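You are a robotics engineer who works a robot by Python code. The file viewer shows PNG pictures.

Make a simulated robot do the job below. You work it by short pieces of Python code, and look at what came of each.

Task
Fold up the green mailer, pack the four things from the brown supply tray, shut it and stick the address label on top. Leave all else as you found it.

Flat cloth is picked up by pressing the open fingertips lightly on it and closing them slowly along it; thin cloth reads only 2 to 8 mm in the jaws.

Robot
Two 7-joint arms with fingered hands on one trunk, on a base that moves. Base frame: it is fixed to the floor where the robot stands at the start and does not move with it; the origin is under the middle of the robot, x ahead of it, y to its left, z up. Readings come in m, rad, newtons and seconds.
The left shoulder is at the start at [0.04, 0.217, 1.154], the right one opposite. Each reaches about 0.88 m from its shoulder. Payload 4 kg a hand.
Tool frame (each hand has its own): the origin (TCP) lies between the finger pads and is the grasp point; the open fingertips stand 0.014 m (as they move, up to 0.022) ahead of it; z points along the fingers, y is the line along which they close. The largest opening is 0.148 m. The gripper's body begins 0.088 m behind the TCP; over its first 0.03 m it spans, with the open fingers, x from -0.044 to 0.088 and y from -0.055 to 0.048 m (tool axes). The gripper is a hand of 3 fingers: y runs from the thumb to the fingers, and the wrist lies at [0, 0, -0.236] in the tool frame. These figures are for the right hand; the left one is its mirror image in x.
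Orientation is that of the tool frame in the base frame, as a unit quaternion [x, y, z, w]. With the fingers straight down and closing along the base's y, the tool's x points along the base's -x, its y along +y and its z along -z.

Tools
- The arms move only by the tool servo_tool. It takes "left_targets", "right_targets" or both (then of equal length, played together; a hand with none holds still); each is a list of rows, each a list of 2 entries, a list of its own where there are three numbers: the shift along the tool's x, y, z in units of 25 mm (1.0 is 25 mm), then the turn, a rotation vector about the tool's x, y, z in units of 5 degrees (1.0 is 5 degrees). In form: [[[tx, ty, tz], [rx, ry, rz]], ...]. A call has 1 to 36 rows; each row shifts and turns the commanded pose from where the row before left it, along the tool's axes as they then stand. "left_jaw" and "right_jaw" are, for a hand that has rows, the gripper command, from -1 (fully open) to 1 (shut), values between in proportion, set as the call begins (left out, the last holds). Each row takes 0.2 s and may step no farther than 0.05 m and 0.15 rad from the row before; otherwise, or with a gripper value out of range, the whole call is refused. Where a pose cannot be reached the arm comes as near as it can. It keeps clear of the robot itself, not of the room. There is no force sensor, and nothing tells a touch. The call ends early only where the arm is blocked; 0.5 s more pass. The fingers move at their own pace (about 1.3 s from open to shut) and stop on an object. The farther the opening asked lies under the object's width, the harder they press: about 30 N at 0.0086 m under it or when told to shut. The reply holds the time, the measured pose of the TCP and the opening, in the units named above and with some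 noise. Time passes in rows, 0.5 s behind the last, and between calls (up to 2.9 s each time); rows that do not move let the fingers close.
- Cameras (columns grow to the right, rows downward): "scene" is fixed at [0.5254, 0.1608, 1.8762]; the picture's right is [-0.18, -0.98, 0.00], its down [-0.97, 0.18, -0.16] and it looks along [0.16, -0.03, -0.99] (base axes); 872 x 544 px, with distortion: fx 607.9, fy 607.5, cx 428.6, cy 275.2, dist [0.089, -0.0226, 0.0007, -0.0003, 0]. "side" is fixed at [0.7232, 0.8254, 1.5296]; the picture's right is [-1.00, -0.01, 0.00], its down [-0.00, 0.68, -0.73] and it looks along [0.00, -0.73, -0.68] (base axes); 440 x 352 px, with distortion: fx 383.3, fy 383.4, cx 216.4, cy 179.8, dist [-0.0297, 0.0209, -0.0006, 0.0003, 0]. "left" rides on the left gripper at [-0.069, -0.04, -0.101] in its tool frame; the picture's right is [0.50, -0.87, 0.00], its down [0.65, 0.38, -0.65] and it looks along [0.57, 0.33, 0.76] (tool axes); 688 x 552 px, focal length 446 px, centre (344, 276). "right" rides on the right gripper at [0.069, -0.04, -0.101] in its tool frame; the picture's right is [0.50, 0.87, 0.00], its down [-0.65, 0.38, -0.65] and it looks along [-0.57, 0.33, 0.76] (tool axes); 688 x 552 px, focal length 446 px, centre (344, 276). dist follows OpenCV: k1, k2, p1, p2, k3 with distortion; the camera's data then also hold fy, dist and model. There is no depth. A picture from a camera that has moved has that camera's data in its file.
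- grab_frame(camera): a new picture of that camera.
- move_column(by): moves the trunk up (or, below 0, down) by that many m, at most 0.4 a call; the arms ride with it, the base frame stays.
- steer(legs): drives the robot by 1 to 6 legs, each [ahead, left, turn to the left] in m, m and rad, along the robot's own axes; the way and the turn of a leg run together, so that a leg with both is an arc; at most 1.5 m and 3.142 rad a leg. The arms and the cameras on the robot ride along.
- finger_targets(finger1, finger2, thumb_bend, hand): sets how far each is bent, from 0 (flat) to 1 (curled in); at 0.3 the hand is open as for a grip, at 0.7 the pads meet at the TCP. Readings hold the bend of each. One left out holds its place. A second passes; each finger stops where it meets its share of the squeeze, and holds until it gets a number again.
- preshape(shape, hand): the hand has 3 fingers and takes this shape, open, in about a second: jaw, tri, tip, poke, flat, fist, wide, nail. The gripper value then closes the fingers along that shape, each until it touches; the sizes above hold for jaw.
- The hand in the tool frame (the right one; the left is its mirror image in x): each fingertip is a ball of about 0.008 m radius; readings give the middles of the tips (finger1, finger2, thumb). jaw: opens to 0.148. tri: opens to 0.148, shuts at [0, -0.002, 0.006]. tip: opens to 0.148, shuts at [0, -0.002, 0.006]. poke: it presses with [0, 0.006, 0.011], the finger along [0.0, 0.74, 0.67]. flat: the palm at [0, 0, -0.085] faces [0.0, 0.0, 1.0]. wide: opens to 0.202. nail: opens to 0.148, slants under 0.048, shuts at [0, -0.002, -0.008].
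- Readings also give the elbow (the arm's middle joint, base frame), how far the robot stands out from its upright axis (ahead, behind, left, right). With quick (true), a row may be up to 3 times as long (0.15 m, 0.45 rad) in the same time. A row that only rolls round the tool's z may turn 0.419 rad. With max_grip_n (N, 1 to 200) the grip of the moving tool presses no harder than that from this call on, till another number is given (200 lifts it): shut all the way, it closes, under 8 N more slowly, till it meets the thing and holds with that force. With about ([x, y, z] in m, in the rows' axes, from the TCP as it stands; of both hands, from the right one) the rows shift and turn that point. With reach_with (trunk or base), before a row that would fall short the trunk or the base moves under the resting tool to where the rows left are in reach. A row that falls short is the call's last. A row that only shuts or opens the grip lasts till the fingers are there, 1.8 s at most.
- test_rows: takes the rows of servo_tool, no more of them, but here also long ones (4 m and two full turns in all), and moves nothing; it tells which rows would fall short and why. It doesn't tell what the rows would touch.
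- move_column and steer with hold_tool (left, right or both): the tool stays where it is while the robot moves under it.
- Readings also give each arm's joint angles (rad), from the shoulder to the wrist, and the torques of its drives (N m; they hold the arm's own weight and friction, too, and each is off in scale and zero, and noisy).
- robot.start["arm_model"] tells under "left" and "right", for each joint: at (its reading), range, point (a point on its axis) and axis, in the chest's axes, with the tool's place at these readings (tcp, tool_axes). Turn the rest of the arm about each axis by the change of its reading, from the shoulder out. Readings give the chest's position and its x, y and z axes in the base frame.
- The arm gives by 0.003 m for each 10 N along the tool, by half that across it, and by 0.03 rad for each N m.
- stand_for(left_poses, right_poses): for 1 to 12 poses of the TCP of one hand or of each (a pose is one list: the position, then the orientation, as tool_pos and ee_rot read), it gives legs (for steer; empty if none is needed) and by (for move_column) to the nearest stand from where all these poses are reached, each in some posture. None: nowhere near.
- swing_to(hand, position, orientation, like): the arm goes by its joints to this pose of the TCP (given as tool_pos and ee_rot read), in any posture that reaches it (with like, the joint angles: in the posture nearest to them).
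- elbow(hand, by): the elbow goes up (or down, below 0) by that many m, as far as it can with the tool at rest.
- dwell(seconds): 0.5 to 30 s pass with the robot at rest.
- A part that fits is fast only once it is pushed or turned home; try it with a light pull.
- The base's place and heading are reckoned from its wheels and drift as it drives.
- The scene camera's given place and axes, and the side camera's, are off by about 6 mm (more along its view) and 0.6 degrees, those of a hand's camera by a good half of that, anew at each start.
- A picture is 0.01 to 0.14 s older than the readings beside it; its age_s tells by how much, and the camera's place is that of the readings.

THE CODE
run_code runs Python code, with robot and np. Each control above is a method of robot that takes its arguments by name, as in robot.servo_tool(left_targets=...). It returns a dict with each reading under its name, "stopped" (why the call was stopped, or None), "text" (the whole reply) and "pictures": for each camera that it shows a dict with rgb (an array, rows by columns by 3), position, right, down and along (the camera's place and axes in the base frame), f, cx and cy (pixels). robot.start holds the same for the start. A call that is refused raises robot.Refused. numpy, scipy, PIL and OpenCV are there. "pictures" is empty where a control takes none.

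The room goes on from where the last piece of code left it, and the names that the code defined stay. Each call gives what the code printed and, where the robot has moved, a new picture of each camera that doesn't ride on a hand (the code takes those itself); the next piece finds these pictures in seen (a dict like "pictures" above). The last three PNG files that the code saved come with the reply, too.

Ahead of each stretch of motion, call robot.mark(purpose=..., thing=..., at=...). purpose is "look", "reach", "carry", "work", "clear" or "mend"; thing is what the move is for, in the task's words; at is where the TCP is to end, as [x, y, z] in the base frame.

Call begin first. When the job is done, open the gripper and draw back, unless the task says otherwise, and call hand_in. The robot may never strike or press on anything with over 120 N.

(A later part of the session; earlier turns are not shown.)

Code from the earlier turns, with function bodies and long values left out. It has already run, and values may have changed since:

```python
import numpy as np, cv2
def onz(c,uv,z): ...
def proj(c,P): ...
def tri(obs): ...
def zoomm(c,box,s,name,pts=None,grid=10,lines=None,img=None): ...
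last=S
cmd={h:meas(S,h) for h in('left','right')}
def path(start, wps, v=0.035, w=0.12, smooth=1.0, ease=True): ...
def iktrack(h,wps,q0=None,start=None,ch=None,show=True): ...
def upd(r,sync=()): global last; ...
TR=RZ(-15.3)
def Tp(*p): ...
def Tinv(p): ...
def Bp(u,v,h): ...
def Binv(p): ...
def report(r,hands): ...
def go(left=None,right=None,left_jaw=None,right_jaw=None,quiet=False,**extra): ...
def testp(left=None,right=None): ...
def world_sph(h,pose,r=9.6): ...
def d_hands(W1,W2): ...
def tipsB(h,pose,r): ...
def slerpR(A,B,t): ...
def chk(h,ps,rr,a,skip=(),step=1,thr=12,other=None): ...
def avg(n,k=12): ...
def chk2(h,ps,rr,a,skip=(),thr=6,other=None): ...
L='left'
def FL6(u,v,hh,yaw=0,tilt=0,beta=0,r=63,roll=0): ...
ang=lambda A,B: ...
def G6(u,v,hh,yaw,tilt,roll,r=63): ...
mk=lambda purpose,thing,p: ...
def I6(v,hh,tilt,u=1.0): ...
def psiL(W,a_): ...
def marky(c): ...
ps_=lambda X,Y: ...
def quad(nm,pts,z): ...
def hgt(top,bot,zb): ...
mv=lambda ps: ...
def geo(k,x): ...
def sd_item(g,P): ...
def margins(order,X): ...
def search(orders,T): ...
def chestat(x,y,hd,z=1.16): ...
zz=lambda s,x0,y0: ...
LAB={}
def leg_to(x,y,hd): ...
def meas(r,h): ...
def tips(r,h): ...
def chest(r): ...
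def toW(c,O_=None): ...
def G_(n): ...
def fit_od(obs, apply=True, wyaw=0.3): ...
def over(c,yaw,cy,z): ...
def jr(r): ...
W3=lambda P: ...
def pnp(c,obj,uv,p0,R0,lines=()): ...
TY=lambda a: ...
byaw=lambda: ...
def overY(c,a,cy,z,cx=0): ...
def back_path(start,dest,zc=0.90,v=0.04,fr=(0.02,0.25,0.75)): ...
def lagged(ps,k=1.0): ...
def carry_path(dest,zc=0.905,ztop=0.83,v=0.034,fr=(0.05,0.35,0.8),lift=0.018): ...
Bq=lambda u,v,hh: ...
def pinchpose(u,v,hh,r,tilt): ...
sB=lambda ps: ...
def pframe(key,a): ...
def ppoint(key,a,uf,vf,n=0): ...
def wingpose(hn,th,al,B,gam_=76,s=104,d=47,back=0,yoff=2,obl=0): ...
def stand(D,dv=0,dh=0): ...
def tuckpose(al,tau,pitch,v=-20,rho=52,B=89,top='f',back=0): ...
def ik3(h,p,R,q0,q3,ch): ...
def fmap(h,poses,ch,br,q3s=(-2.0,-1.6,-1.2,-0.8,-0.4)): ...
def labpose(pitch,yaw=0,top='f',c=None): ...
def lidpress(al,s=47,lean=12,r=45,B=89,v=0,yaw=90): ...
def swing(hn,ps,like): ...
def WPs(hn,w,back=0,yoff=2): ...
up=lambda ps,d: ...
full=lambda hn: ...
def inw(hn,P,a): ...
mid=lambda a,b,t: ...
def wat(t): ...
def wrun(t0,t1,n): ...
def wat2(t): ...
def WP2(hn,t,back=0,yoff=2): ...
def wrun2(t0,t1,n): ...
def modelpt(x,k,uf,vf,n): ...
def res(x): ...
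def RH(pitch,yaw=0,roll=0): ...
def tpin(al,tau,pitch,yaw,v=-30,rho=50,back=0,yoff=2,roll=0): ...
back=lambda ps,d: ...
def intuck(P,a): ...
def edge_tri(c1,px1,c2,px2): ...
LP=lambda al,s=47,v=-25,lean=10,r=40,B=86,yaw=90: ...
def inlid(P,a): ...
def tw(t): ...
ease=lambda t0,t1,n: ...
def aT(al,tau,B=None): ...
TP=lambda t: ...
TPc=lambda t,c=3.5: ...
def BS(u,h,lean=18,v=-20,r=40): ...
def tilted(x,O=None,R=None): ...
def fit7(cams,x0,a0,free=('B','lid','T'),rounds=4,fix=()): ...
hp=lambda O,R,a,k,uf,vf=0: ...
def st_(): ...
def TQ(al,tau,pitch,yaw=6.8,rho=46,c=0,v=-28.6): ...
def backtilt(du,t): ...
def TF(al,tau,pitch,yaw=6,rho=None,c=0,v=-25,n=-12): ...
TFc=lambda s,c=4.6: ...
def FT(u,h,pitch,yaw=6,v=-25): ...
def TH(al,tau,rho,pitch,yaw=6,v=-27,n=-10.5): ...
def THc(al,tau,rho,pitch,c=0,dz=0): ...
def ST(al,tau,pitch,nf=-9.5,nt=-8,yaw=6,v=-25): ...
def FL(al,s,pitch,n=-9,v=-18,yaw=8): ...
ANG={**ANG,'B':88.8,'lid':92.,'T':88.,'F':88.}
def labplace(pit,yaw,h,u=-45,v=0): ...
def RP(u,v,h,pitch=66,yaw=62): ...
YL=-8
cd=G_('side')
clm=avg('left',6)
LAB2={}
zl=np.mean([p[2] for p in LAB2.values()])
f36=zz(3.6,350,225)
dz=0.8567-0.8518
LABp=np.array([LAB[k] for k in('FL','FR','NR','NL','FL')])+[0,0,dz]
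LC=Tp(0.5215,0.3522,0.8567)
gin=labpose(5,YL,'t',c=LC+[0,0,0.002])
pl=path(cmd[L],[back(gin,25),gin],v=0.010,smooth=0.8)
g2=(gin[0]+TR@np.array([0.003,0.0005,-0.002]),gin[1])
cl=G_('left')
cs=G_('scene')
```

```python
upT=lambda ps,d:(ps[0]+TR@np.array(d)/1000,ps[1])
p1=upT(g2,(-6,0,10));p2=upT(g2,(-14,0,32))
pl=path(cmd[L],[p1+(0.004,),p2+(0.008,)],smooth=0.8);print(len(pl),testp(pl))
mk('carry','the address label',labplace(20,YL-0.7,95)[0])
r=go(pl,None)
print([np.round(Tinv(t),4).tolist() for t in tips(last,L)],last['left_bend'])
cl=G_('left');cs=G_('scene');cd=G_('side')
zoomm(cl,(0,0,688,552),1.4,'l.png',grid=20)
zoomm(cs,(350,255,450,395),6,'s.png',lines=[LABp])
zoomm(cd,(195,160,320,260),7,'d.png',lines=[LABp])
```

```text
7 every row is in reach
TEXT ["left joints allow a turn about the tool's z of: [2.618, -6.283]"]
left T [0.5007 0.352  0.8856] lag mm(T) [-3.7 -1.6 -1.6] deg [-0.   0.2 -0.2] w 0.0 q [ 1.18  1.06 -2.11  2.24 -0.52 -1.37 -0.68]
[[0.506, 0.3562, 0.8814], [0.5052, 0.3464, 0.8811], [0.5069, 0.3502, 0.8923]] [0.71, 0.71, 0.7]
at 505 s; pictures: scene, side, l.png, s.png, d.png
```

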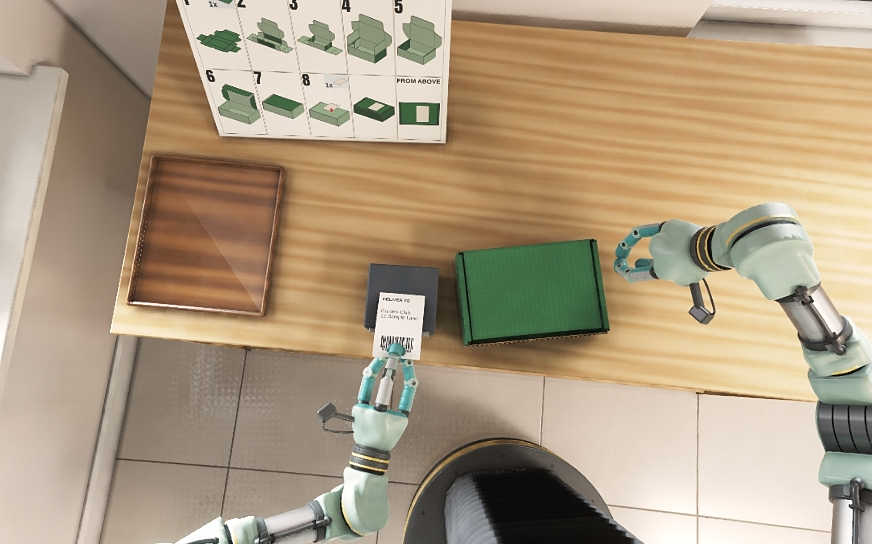

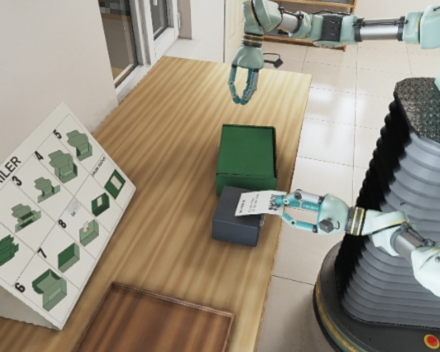

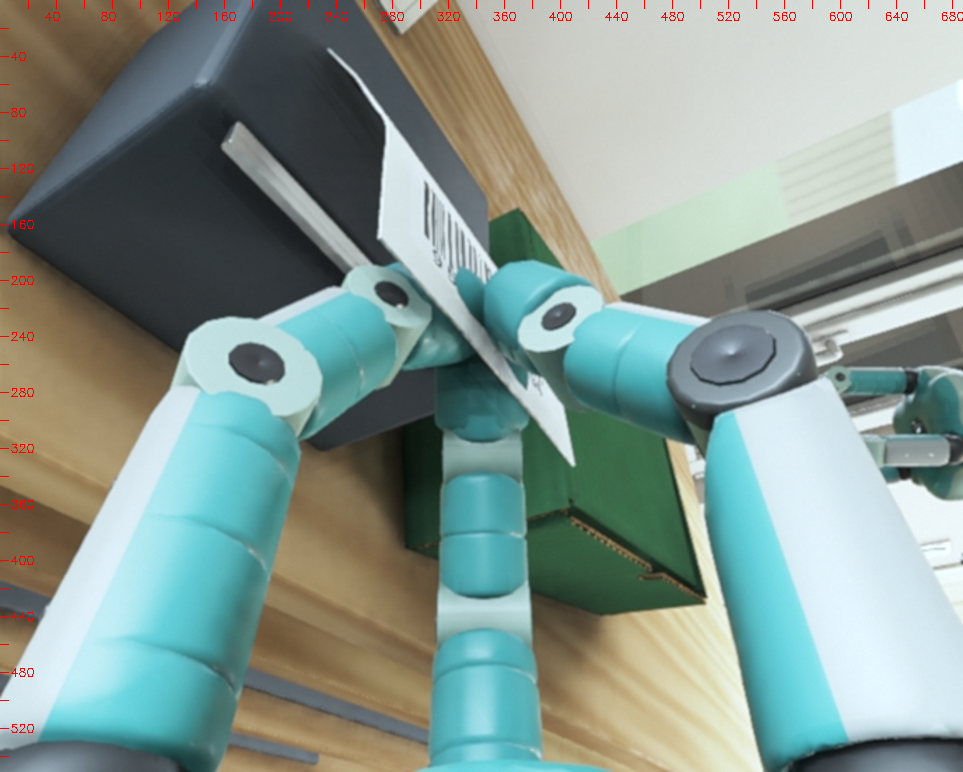

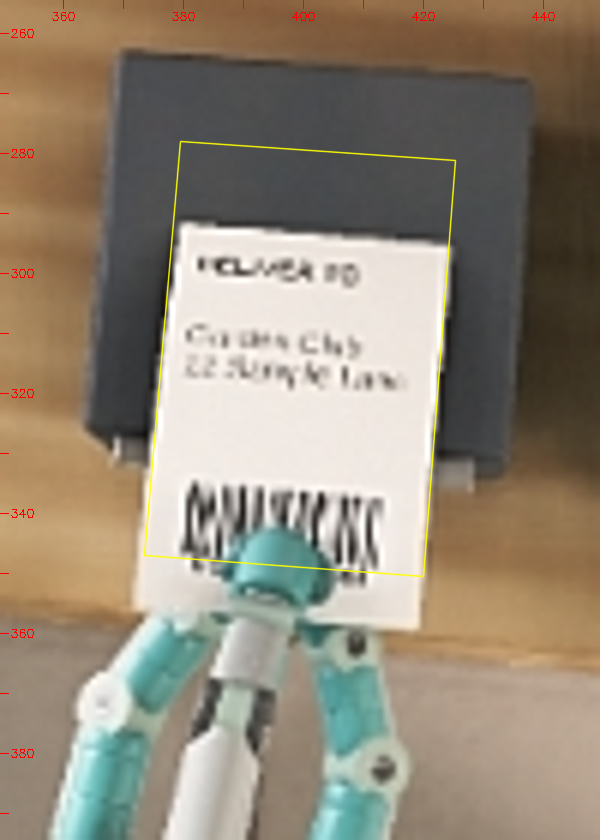

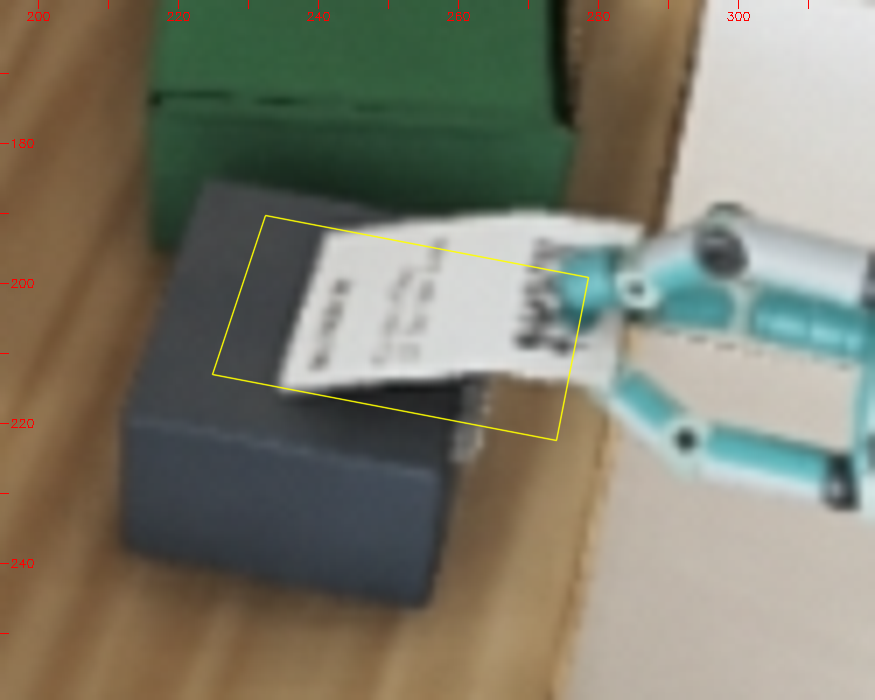

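```python
O3,R3,a3,x3=fit7([cs,cd],[0,0,0,0],dict(ANG),free=('B','F'),fix=(3,))
BO,BR=O3.copy(),R3.copy();ANG={**ANG,'B':a3['B'],'F':a3['F'],'lid':180.5-a3['B']};aC=dict(ANG);print(byaw())
hv=labplace(5,YL-0.7,140,u=-36)
w1=(upT(cmd[L],(2,-18,36))[0],slerpR(cmd[L][1],hv[1],0.15))
pl=path(cmd[L],[w1+(0.018,),hv],v=0.026,smooth=1.0);print(len(pl),testp(pl),np.round([Binv(p[0]) for p in pl[:4]]).tolist())
r=go(pl,None)
print([np.round(Binv(t),1).tolist() for t in tips(last,L)],last['left_bend'])
cl=G_('left');cs=G_('scene');cd=G_('side')
TGT=np.array([Bp(u,v,75) for u,v in((59.5,39),(59.5,-39),(-56.5,-39),(-56.5,39),(59.5,39))])
zoomm(cl,(0,0,688,552),1.4,'l.png',grid=20,lines=[TGT])
zoomm(cs,(440,225,630,375),5,'s.png',lines=[TGT])
zoomm(cd,(195,105,320,205),7,'d.png',lines=[TGT])
```

```text
inl 0.73 du dv yaw tilt [ 2.5 -0.4  0.1  0. ] {'B': 89.7, 'F': 87.4}
10.480961070404302
12 every row is in reach [[-84.0, 233.0, 114.0], [-84.0, 225.0, 130.0], [-83.0, 213.0, 141.0], [-79.0, 189.0, 142.0]]
TEXT ["left joints allow a turn about the tool's z of: [3.316, -2.793]"]
left T [0.5869 0.1283 0.9202] lag mm(T) [-1.2 -0.5  0.7] deg [-0.   0.2 -0.4] w 0.0 q [ 1.02  0.31 -1.7   2.04  0.16 -2.02 -0.88]
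[[-38.0, 4.8, 135.0], [-39.0, -5.0, 134.7], [-37.3, -1.2, 145.9]] [0.71, 0.71, 0.7]
at 508 s; pictures: scene, side, l.png, s.png, d.png
```

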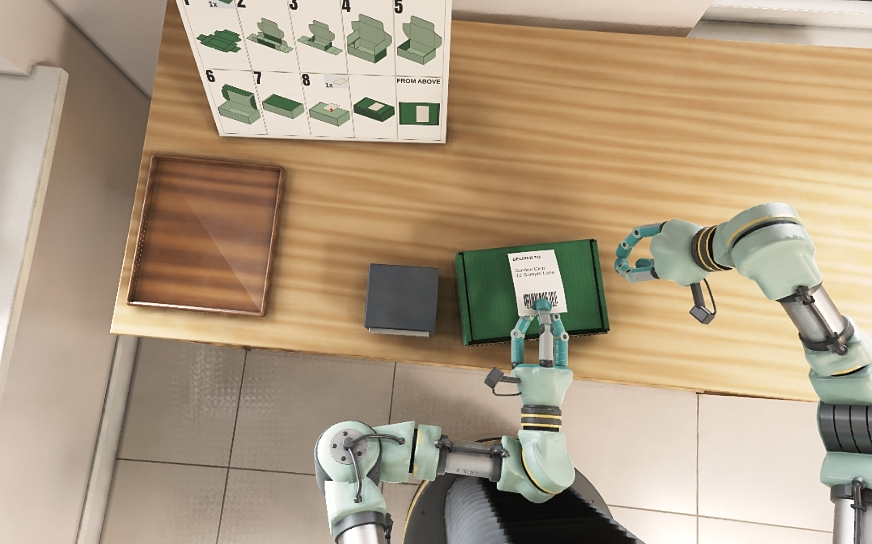

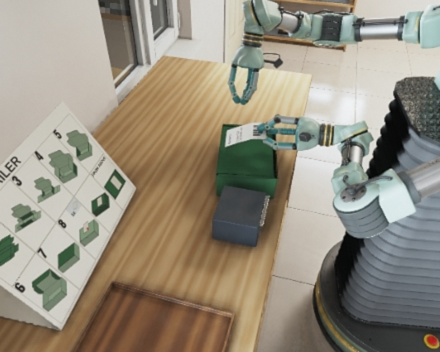

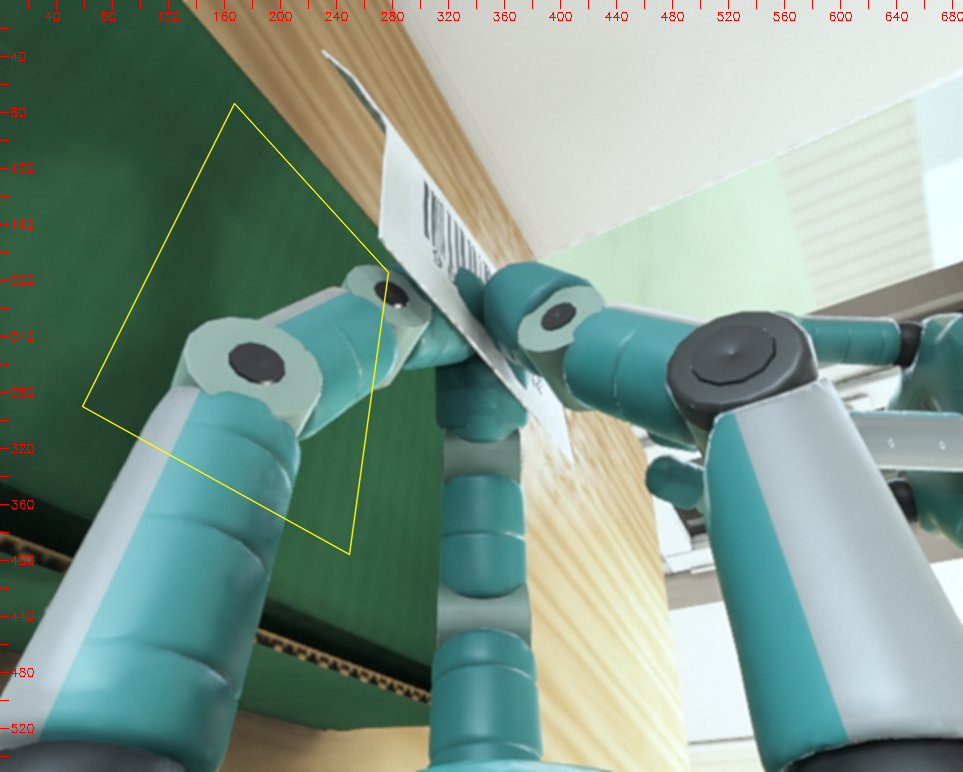

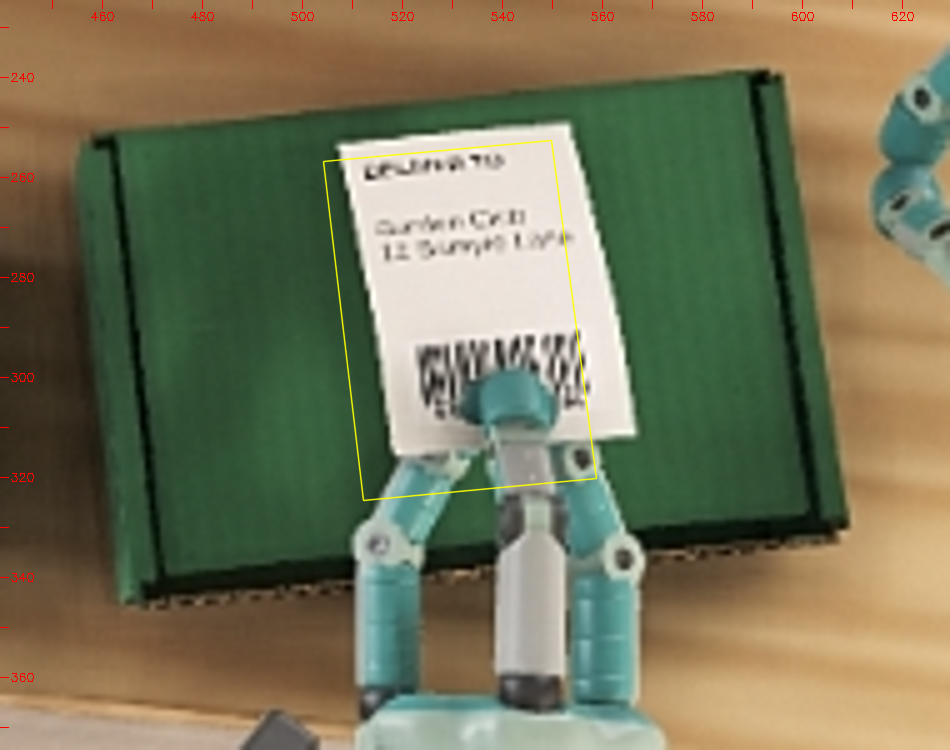

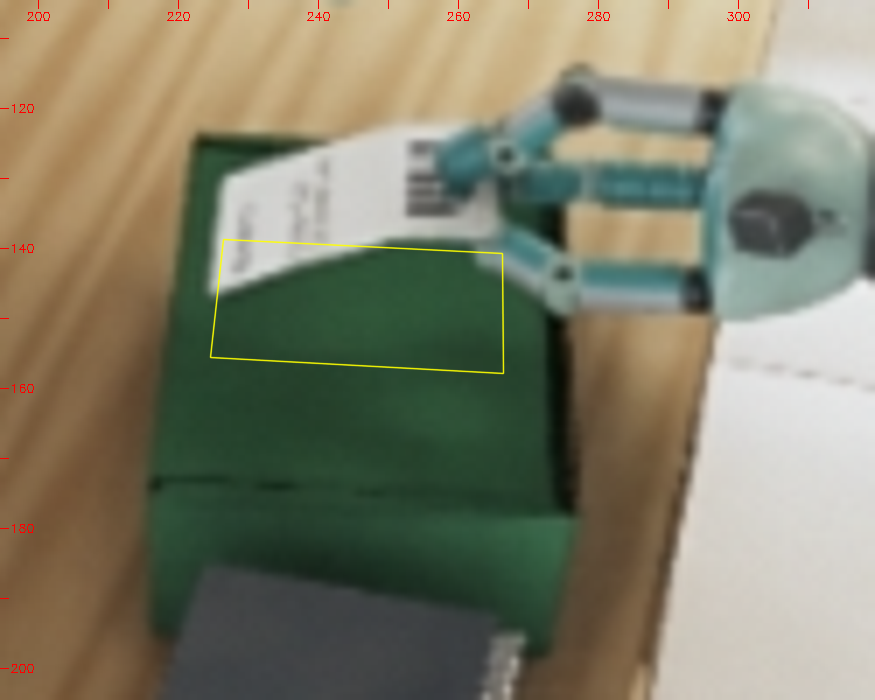

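```python
f5=zz(5,440,225);f7=zz(7,195,105);f14_=zz(1.4,0,0)
for k,ps,pd,plx in(('FL',(335,143),(208,297),(323,51)),('FR',(570,123),(223,177),None),('NL',(395,457),None,(379,236)),('NR',(637,435),None,(573,463))):
    obs=[(cs,f5(*ps))]+([(cd,f7(*pd))] if pd else [])+([(cl,f14_(*plx))] if plx else [])
    P,e=tri(obs);print(k,np.round(Binv(P),1),e)
    if pd and plx: print('  scene+left',np.round(Binv(tri([obs[0],obs[2]])[0]),1),'scene+side',np.round(Binv(tri(obs[:2])[0]),1))
print('lid corners',[np.round(Binv(onz(cs,f5(*p),Bp(0,0,75)[2])),1).tolist() for p in((118,133),(748,73),(808,512),(163,578))])
```

```text
FL [ 60.1  38.5 106.9] [array([ 0.4, -0.5]), array([ 0.2, -0.6]), array([-5.8, -1.5])]
  scene+left [ 58.7  38.4 109.1] scene+side [ 60.2  38.8 104.9]
FR [ 59.5 -38.6 106.8] [array([ 0. , -0.5]), array([0.3, 0.1])]
NL [-48.9  37.8 143.5] [array([-0.1, -0.1]), array([0.5, 0.7])]
NR [-48.9 -38.2 142.5] [array([-0. , -0.1]), array([0.1, 0.2])]
lid corners [[75.9, 107.7, 75.0], [76.4, -108.0, 75.0], [-73.7, -107.0, 75.0], [-76.1, 108.4, 75.0]]
at 508 s; pictures: none, as the robot has not moved
```

```python
LPl=lambda pit,h,u:labplace(pit,YL-0.7,h,u=u,v=0.3)
wp=[LPl(5,107,-36.8)+(0.010,),LPl(11,99,-41)+(0.004,),LPl(20,91.5,-44.5)+(0.004,)]
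pl=path(cmd[L],wp,w=0.06,smooth=0.8);print(len(pl),testp(pl));chk(L,pl[-2:],(6,6,7),aC,thr=8)
mk('carry','the address label',pl[-1][0])
r=go(pl,None)
print([np.round(Binv(t),1).tolist() for t in tips(last,L)],last['left_bend'])
cl=G_('left');cs=G_('scene');cd=G_('side')
TGT=np.array([Bp(u,v,75.5) for u,v in((58.7,39),(58.7,-39),(-57.3,-39),(-57.3,39),(58.7,39))])
zoomm(cl,(0,0,688,552),1.4,'l.png',grid=20,lines=[TGT])
zoomm(cs,(440,225,630,375),5,'s.png',lines=[TGT])
zoomm(cd,(195,105,320,205),7,'d.png',lines=[TGT])
```

```text
9 every row is in reach
0 [-50.   1.  93.] {'F': (2.9, 'f2m'), 'lid': (2.8, 'f1d'), 'T': (4.2, 'f2m')}  
1 [-51.   1.  92.] {'F': (2.4, 'f2m'), 'lid': (1.8, 'f1d'), 'T': (3.4, 'f2m')}  
TEXT ["left joints allow a turn about the tool's z of: [3.142, -2.443]"]
left T [0.5772 0.128  0.8742] lag mm(T) [-2.3  0.5  1.5] deg [-0.2  0.2 -0.1] w 0.0 q [ 1.    0.31 -1.63  2.05  0.42 -2.   -0.93]
[[-48.8, 6.4, 87.9], [-49.8, -3.3, 87.5], [-45.3, 0.0, 98.0]] [0.71, 0.71, 0.7]
at 511 s; pictures: scene, side, l.png, s.png, d.png
```

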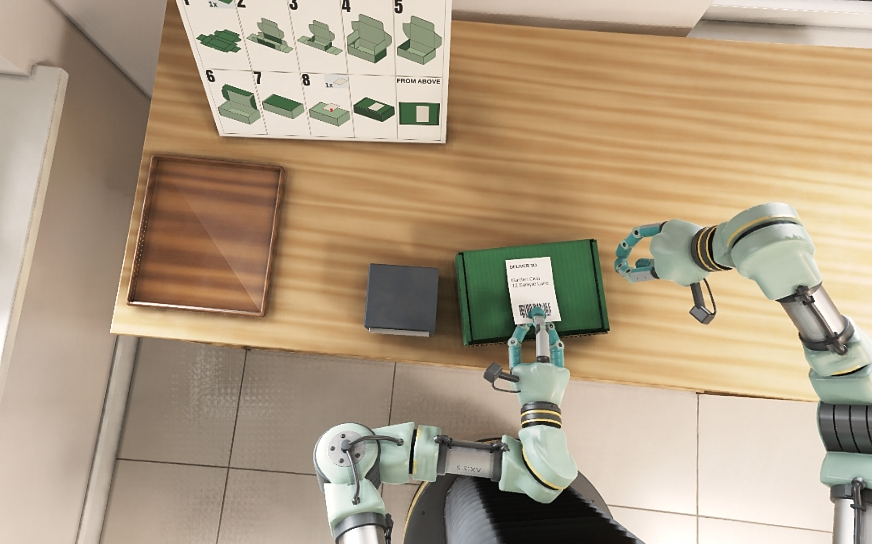

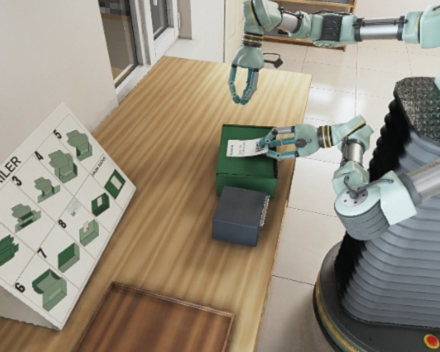

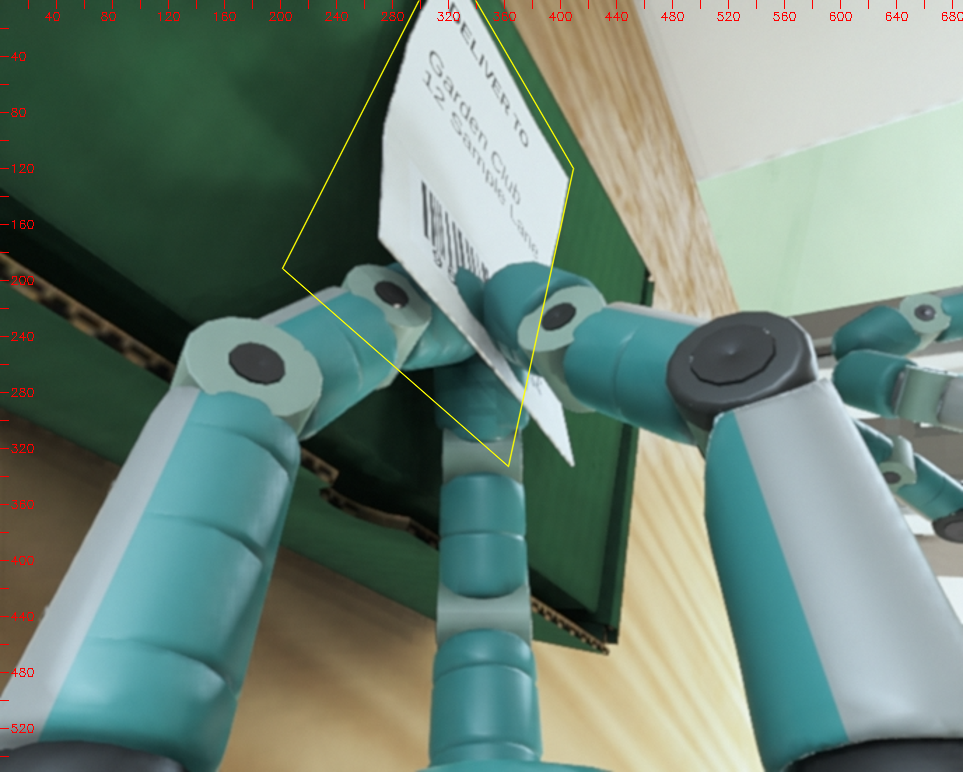

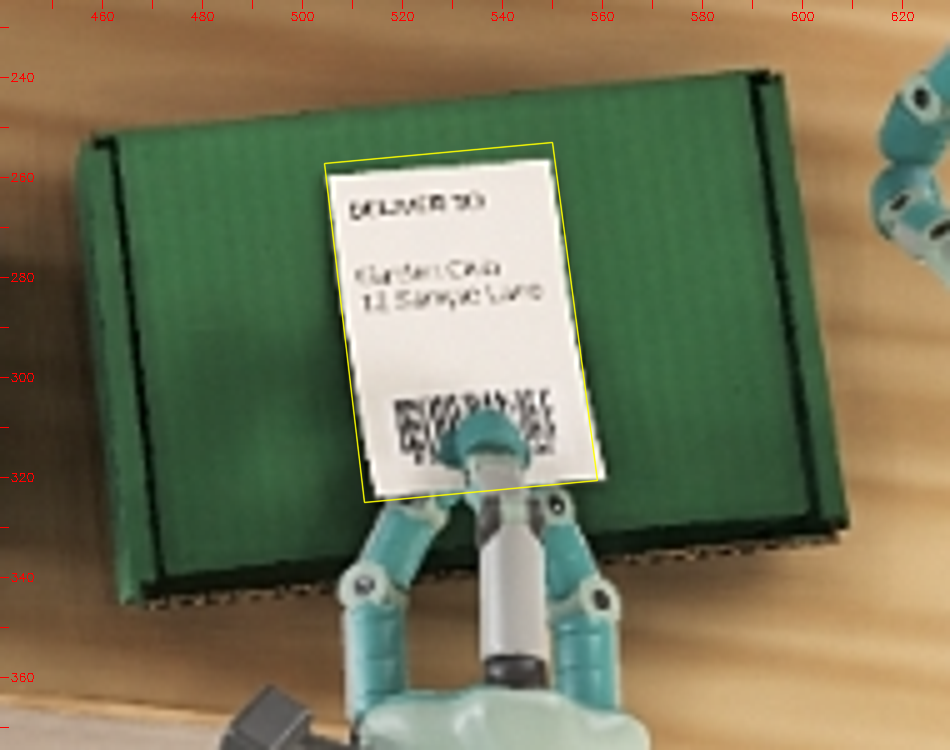

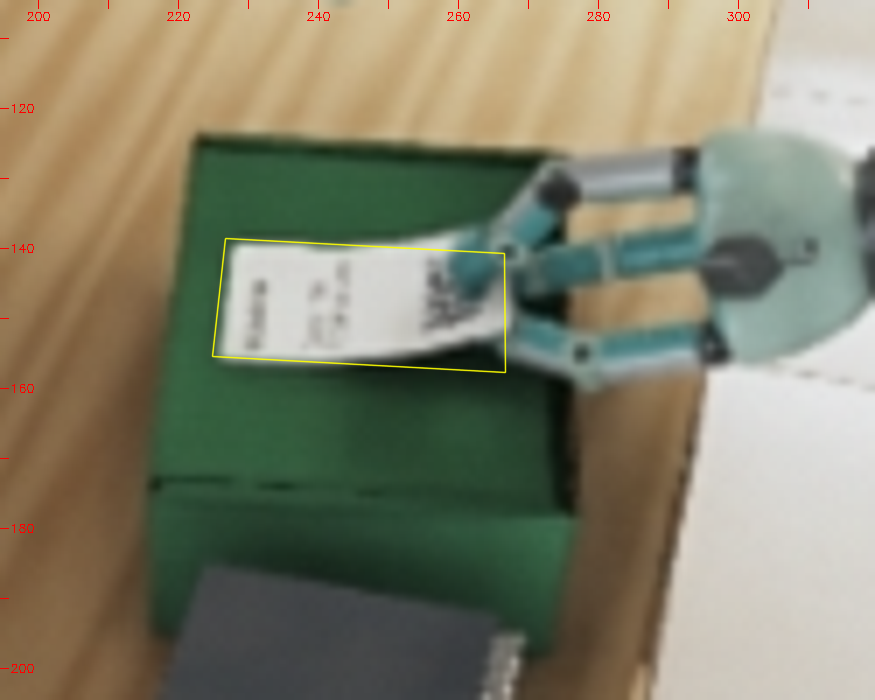

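```python
def PT(u,v,h,pitch=72,yaw=72):
    R=RH(pitch,yaw);return (Bp(u,v,h)-R@np.array([0,0,0.006]),R)   # middle of the closed fingertips
rc=(11,10.5,10)
WLn=world_sph(L,up(cmd[L],(3,0,0)),(7,7,30))
for pitch,yaw in((72,72),(76,80),(72,90)):
    p=PT(36,0,84,pitch,yaw);print(pitch,yaw,d_hands(world_sph('right',p,rc),WLn),tipsB('right',p,rc).tolist(),testp(None,path(cmd['right'],[PT(36,-15,112,pitch,yaw),p],v=0.02)));iktrack('right',[p])
```

```text
72 72 (21, 'f1m', 'thd') [[29.0, 8.0, 86.0], [46.0, 2.0, 86.0], [33.0, -9.0, 81.0]] every row is in reach
right [ 1.21  0.15 -0.99  1.07  1.75 -1.88  0.07] err 0.000 elbow [ 0.41 -0.25  1.04] wrist [ 0.65 -0.11  1.09]
76 80 (19, 'f1m', 'thd') [[28.0, 7.0, 85.0], [46.0, 3.0, 85.0], [34.0, -10.0, 82.0]] every row is in reach
right [ 1.26  0.09 -1.01  0.95  1.79 -1.96 -0.07] err 0.000 elbow [ 0.42 -0.23  1.06] wrist [ 0.66 -0.1   1.1 ]
72 90 (14, 'f1m', 'thd') [[26.0, 5.0, 86.0], [45.0, 5.0, 86.0], [36.0, -10.0, 81.0]] every row is in reach
right [ 1.24  0.09 -0.94  0.89  1.83 -1.96 -0.3 ] err 0.000 elbow [ 0.42 -0.23  1.05] wrist [ 0.67 -0.11  1.09]
at 511 s; pictures: scene, side
```

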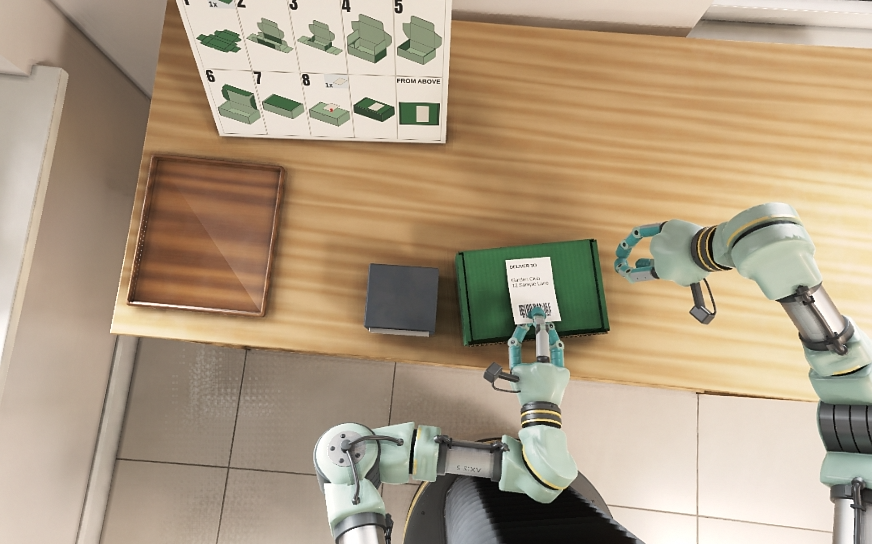

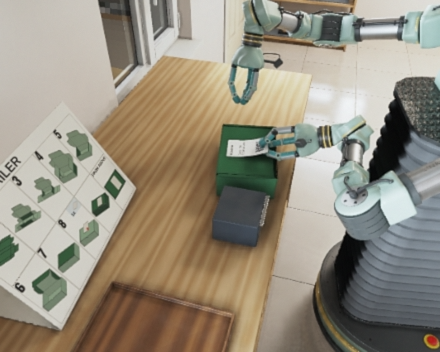

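```python
pp=PT(38,1,80.5,78,72)
mk('work','press the address label on the lid',pp[0])
r=upd(robot.finger_targets(thumb_bend=0.69,hand='right'));print(last['right_bend'],last['right_fingertips'])
pr=path(cmd['right'],[PT(36,-20,118,76,72)+(0.028,),PT(38,1,92,78,72)+(0.014,),pp+(0.005,)],smooth=0.8)
pl=path(cmd[L],[up(cmd[L],(3.5,0,0))],v=0.0015,smooth=0.5);print(len(pr),testp(pl,pr))
r=go(pl,pr)
print([np.round(Binv(t),1).tolist() for t in tips(last,'right')],last['right_bend'])
cl=G_('left');cr=G_('right');cs=G_('scene');cd=G_('side')
zoomm(cl,(0,0,688,552),1.3,'l.png',grid=20,lines=[TGT])
zoomm(cr,(0,0,688,552),1.3,'r.png',grid=20,lines=[TGT])
zoomm(cd,(195,105,320,205),7,'d.png',lines=[TGT])
```

```text
[0.68, 0.68, 0.69] [[0.0077, 0.0086, 0.0073], [-0.0052, 0.009, 0.0069], [-0.0003, -0.0105, 0.006]]
11 every row is in reach
TEXT ["left joints allow a turn about the tool's z of: [3.142, -2.443]", "right joints allow a turn about the tool's z of: [2.967, -2.967]"]
left T [0.5794 0.1273 0.8747] lag mm(T) [-3.6 -0.9  2. ] deg [-0.3  0.1 -0.1] w 0.0 q [ 1.    0.31 -1.63  2.04  0.41 -1.98 -0.94]
right T [0.6669 0.1454 0.8726] lag mm(T) [0.3 3.2 5.2] deg [ 0.3 -0.3  0.2] w 0.0056 q [ 1.27  0.08 -1.04  0.97  1.77 -1.95  0.11]
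[[34.2, 14.8, 86.3], [46.6, 11.1, 86.8], [36.0, -5.7, 83.5]] [0.68, 0.68, 0.69]
at 516 s; pictures: scene, side, l.png, r.png, d.png
```

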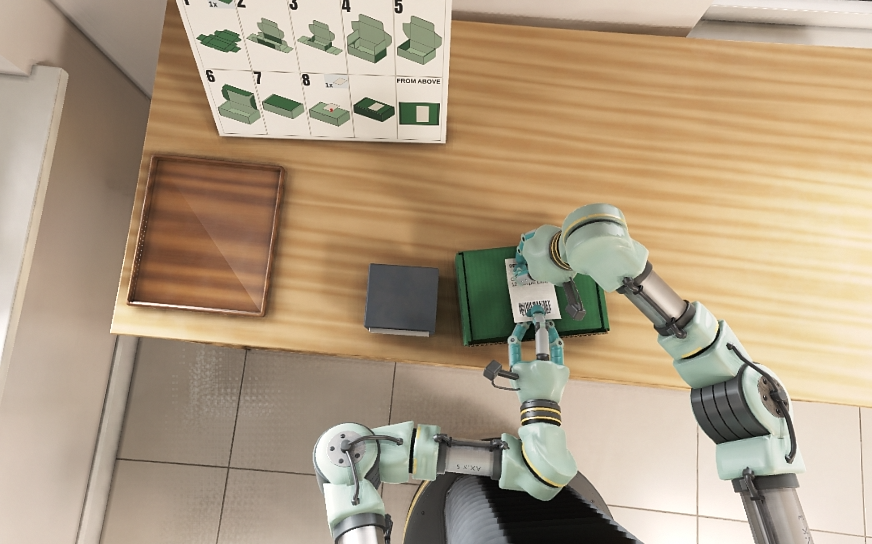

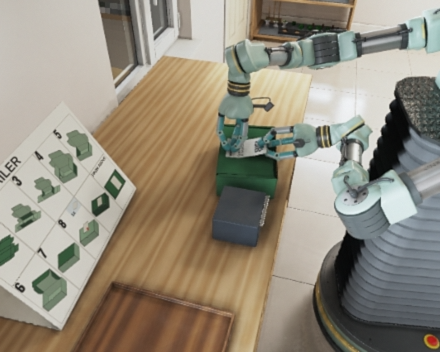

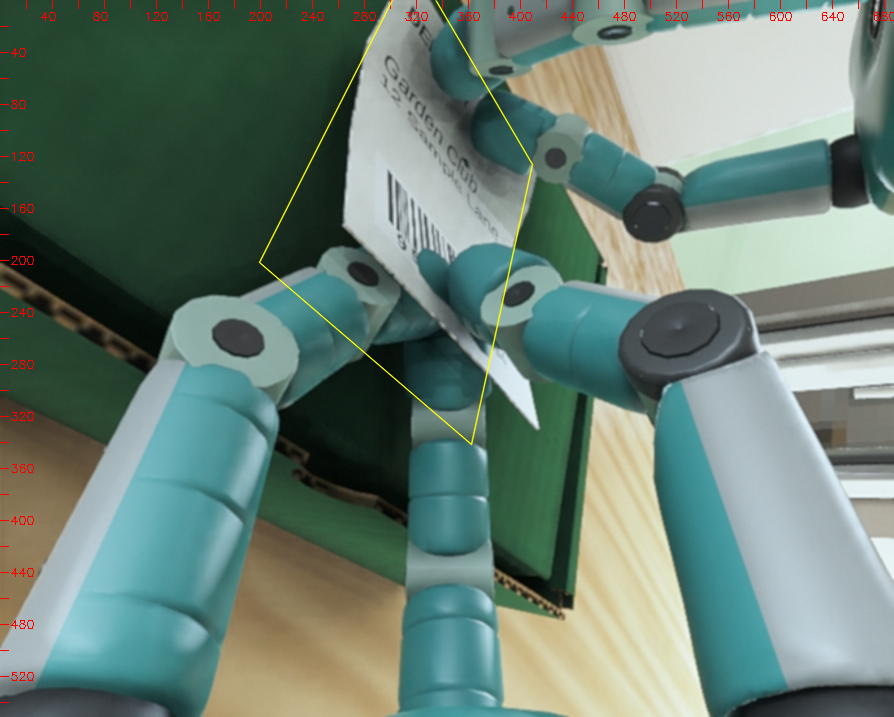

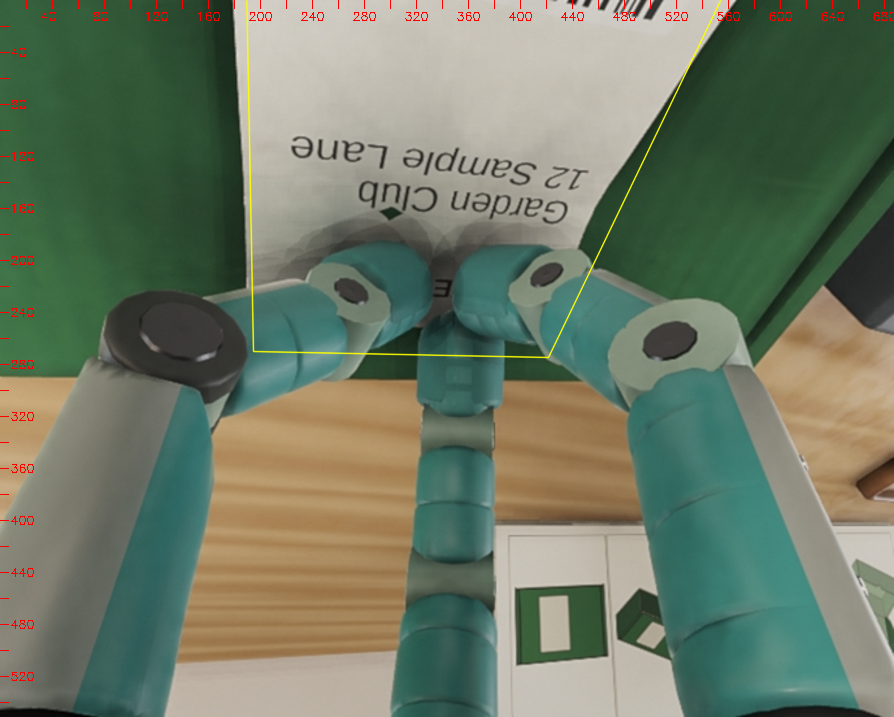

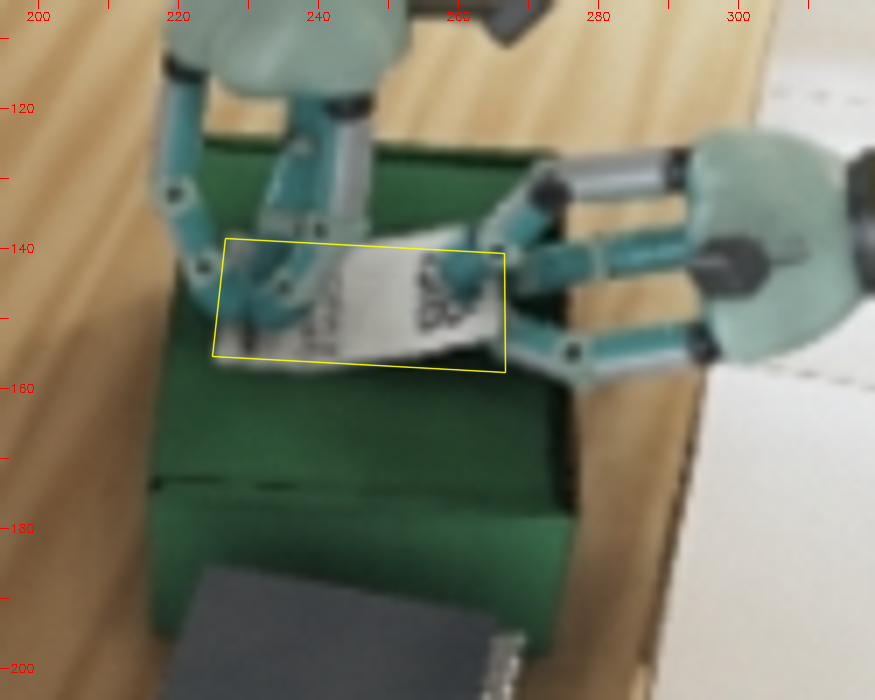

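```python
c0=cmd[L];c1=up(c0,(-1,0,5))
mk('clear','let go of the address label',up(c0,(-75,40,35))[0])
r=go([mid(c0,c1,0.7),c1],None,left_jaw=jr(19));print(last['left_bend'])
cl=G_('left');zoomm(cl,(0,0,688,552),1.3,'l.png',grid=20,lines=[TGT])
b=last['left_bend']
assert max(b)<0.68,b
pl=path(cmd[L],[up(c0,(-24,0,3))+(0.007,),up(c0,(-50,8,12))+(0.016,),up(c0,(-72,75,45))+(0.025,)],smooth=0.8);print(len(pl),testp(pl));chk2(L,pl,19,aC,thr=2)
r=go(pl,None)
cl=G_('left');cr=G_('right');cs=G_('scene');cd=G_('side')
zoomm(cr,(0,0,688,552),1.3,'r.png',grid=20,lines=[TGT])
zoomm(cd,(195,105,320,205),7,'d.png',lines=[TGT])
```

```text
TEXT ["left joints allow a turn about the tool's z of: [3.142, -2.443]"]
left T [0.5799 0.1259 0.8771] lag mm(T) [-2.  -2.1 -0.6] deg [-0.2  0.1 -0.2] w 0.0224 q [ 1.    0.3  -1.62  2.05  0.42 -1.99 -0.94]
[0.64, 0.64, 0.64]
10 every row is in reach
2 [-64.   1.  95.] {'F': (1.8, 'f2d'), 'lid': (1.7, 'f1d')}  
3 [-71.   2.  95.] {'F': (1.6, 'f1d'), 'lid': (1.7, 'f1d')}  
dispenser 102
TEXT ["left joints allow a turn about the tool's z of: [3.491, -2.793]"]
left T [0.4955 0.1886 0.9187] lag mm(T) [-3.  -0.2  1. ] deg [-0.1  0.1 -0.2] w 0.0235 q [ 0.88  0.48 -1.52  2.46  0.53 -2.3  -0.94]
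at 521 s; pictures: scene, side, l.png, r.png, d.png
```

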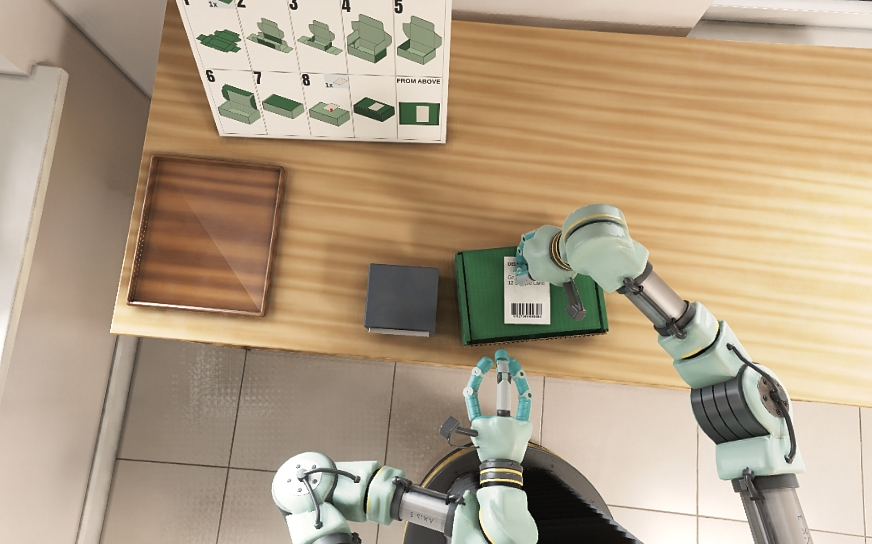

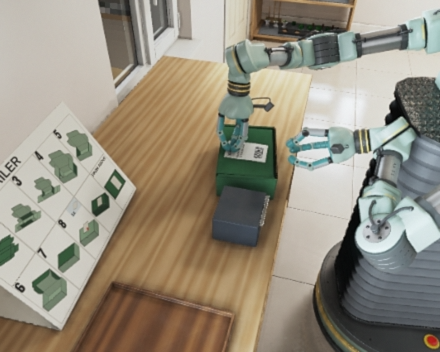

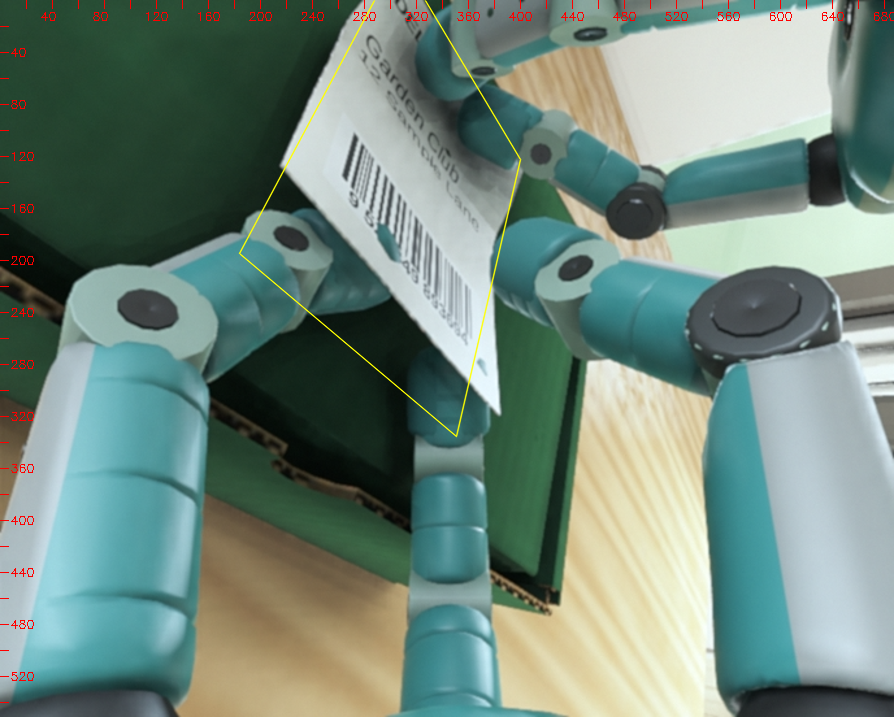

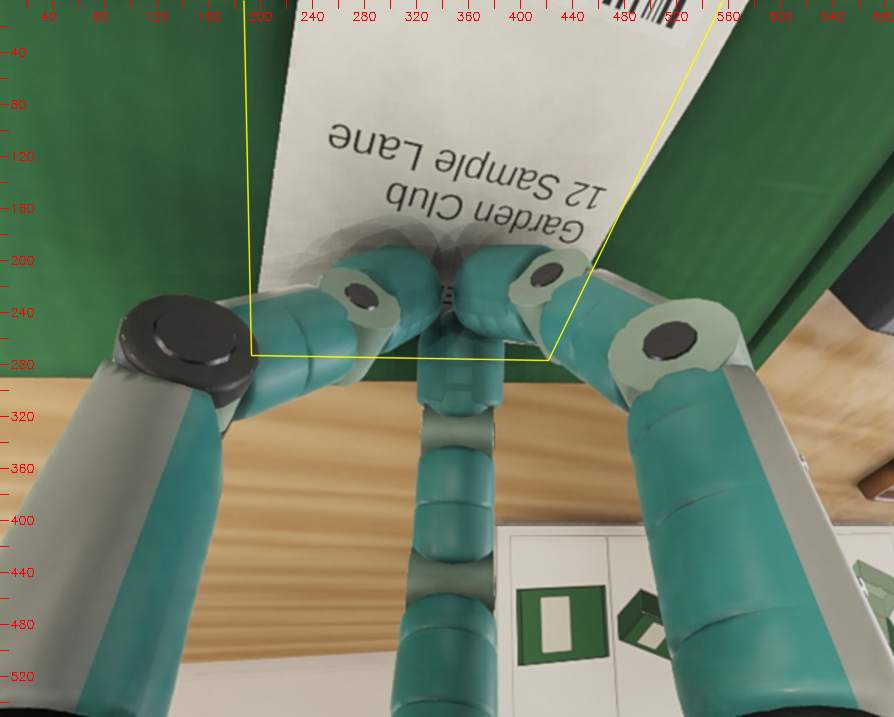

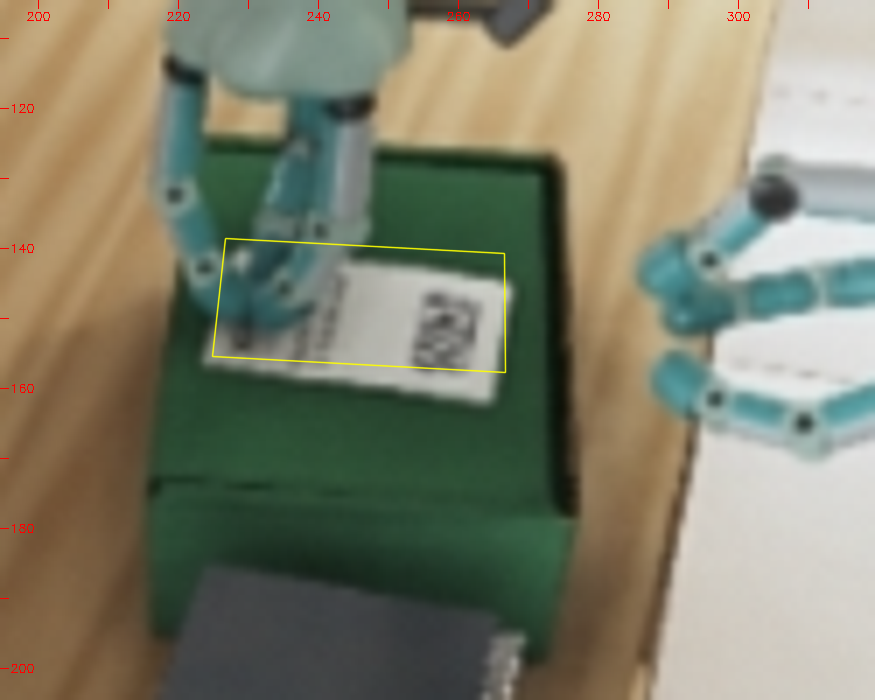

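```python
csm=avg('scene',8);csm['rgb']=csm['rgb'].astype(np.uint8)
zoomm(csm,(480,240,580,345),8,'s.png',lines=[TGT])
clm=avg('left',6);clm['rgb']=clm['rgb'].astype(np.uint8)
zoomm(clm,(0,0,688,552),1.4,'l.png',grid=20)
report(last,('right',));print([np.round(Binv(t),1).tolist() for t in tips(last,'right')],last['right_bend'])
```

```text
right T [0.6668 0.145  0.872 ] lag mm(T) [0.2 2.8 4.6] deg [ 0.1 -0.4  0.1] w 0.003 q [ 1.27  0.08 -1.04  0.98  1.77 -1.96  0.11]
[[34.1, 14.4, 85.6], [46.4, 10.7, 86.2], [36.1, -3.4, 83.2]] [0.68, 0.68, 0.7]
at 521 s; pictures: s.png, l.png
```

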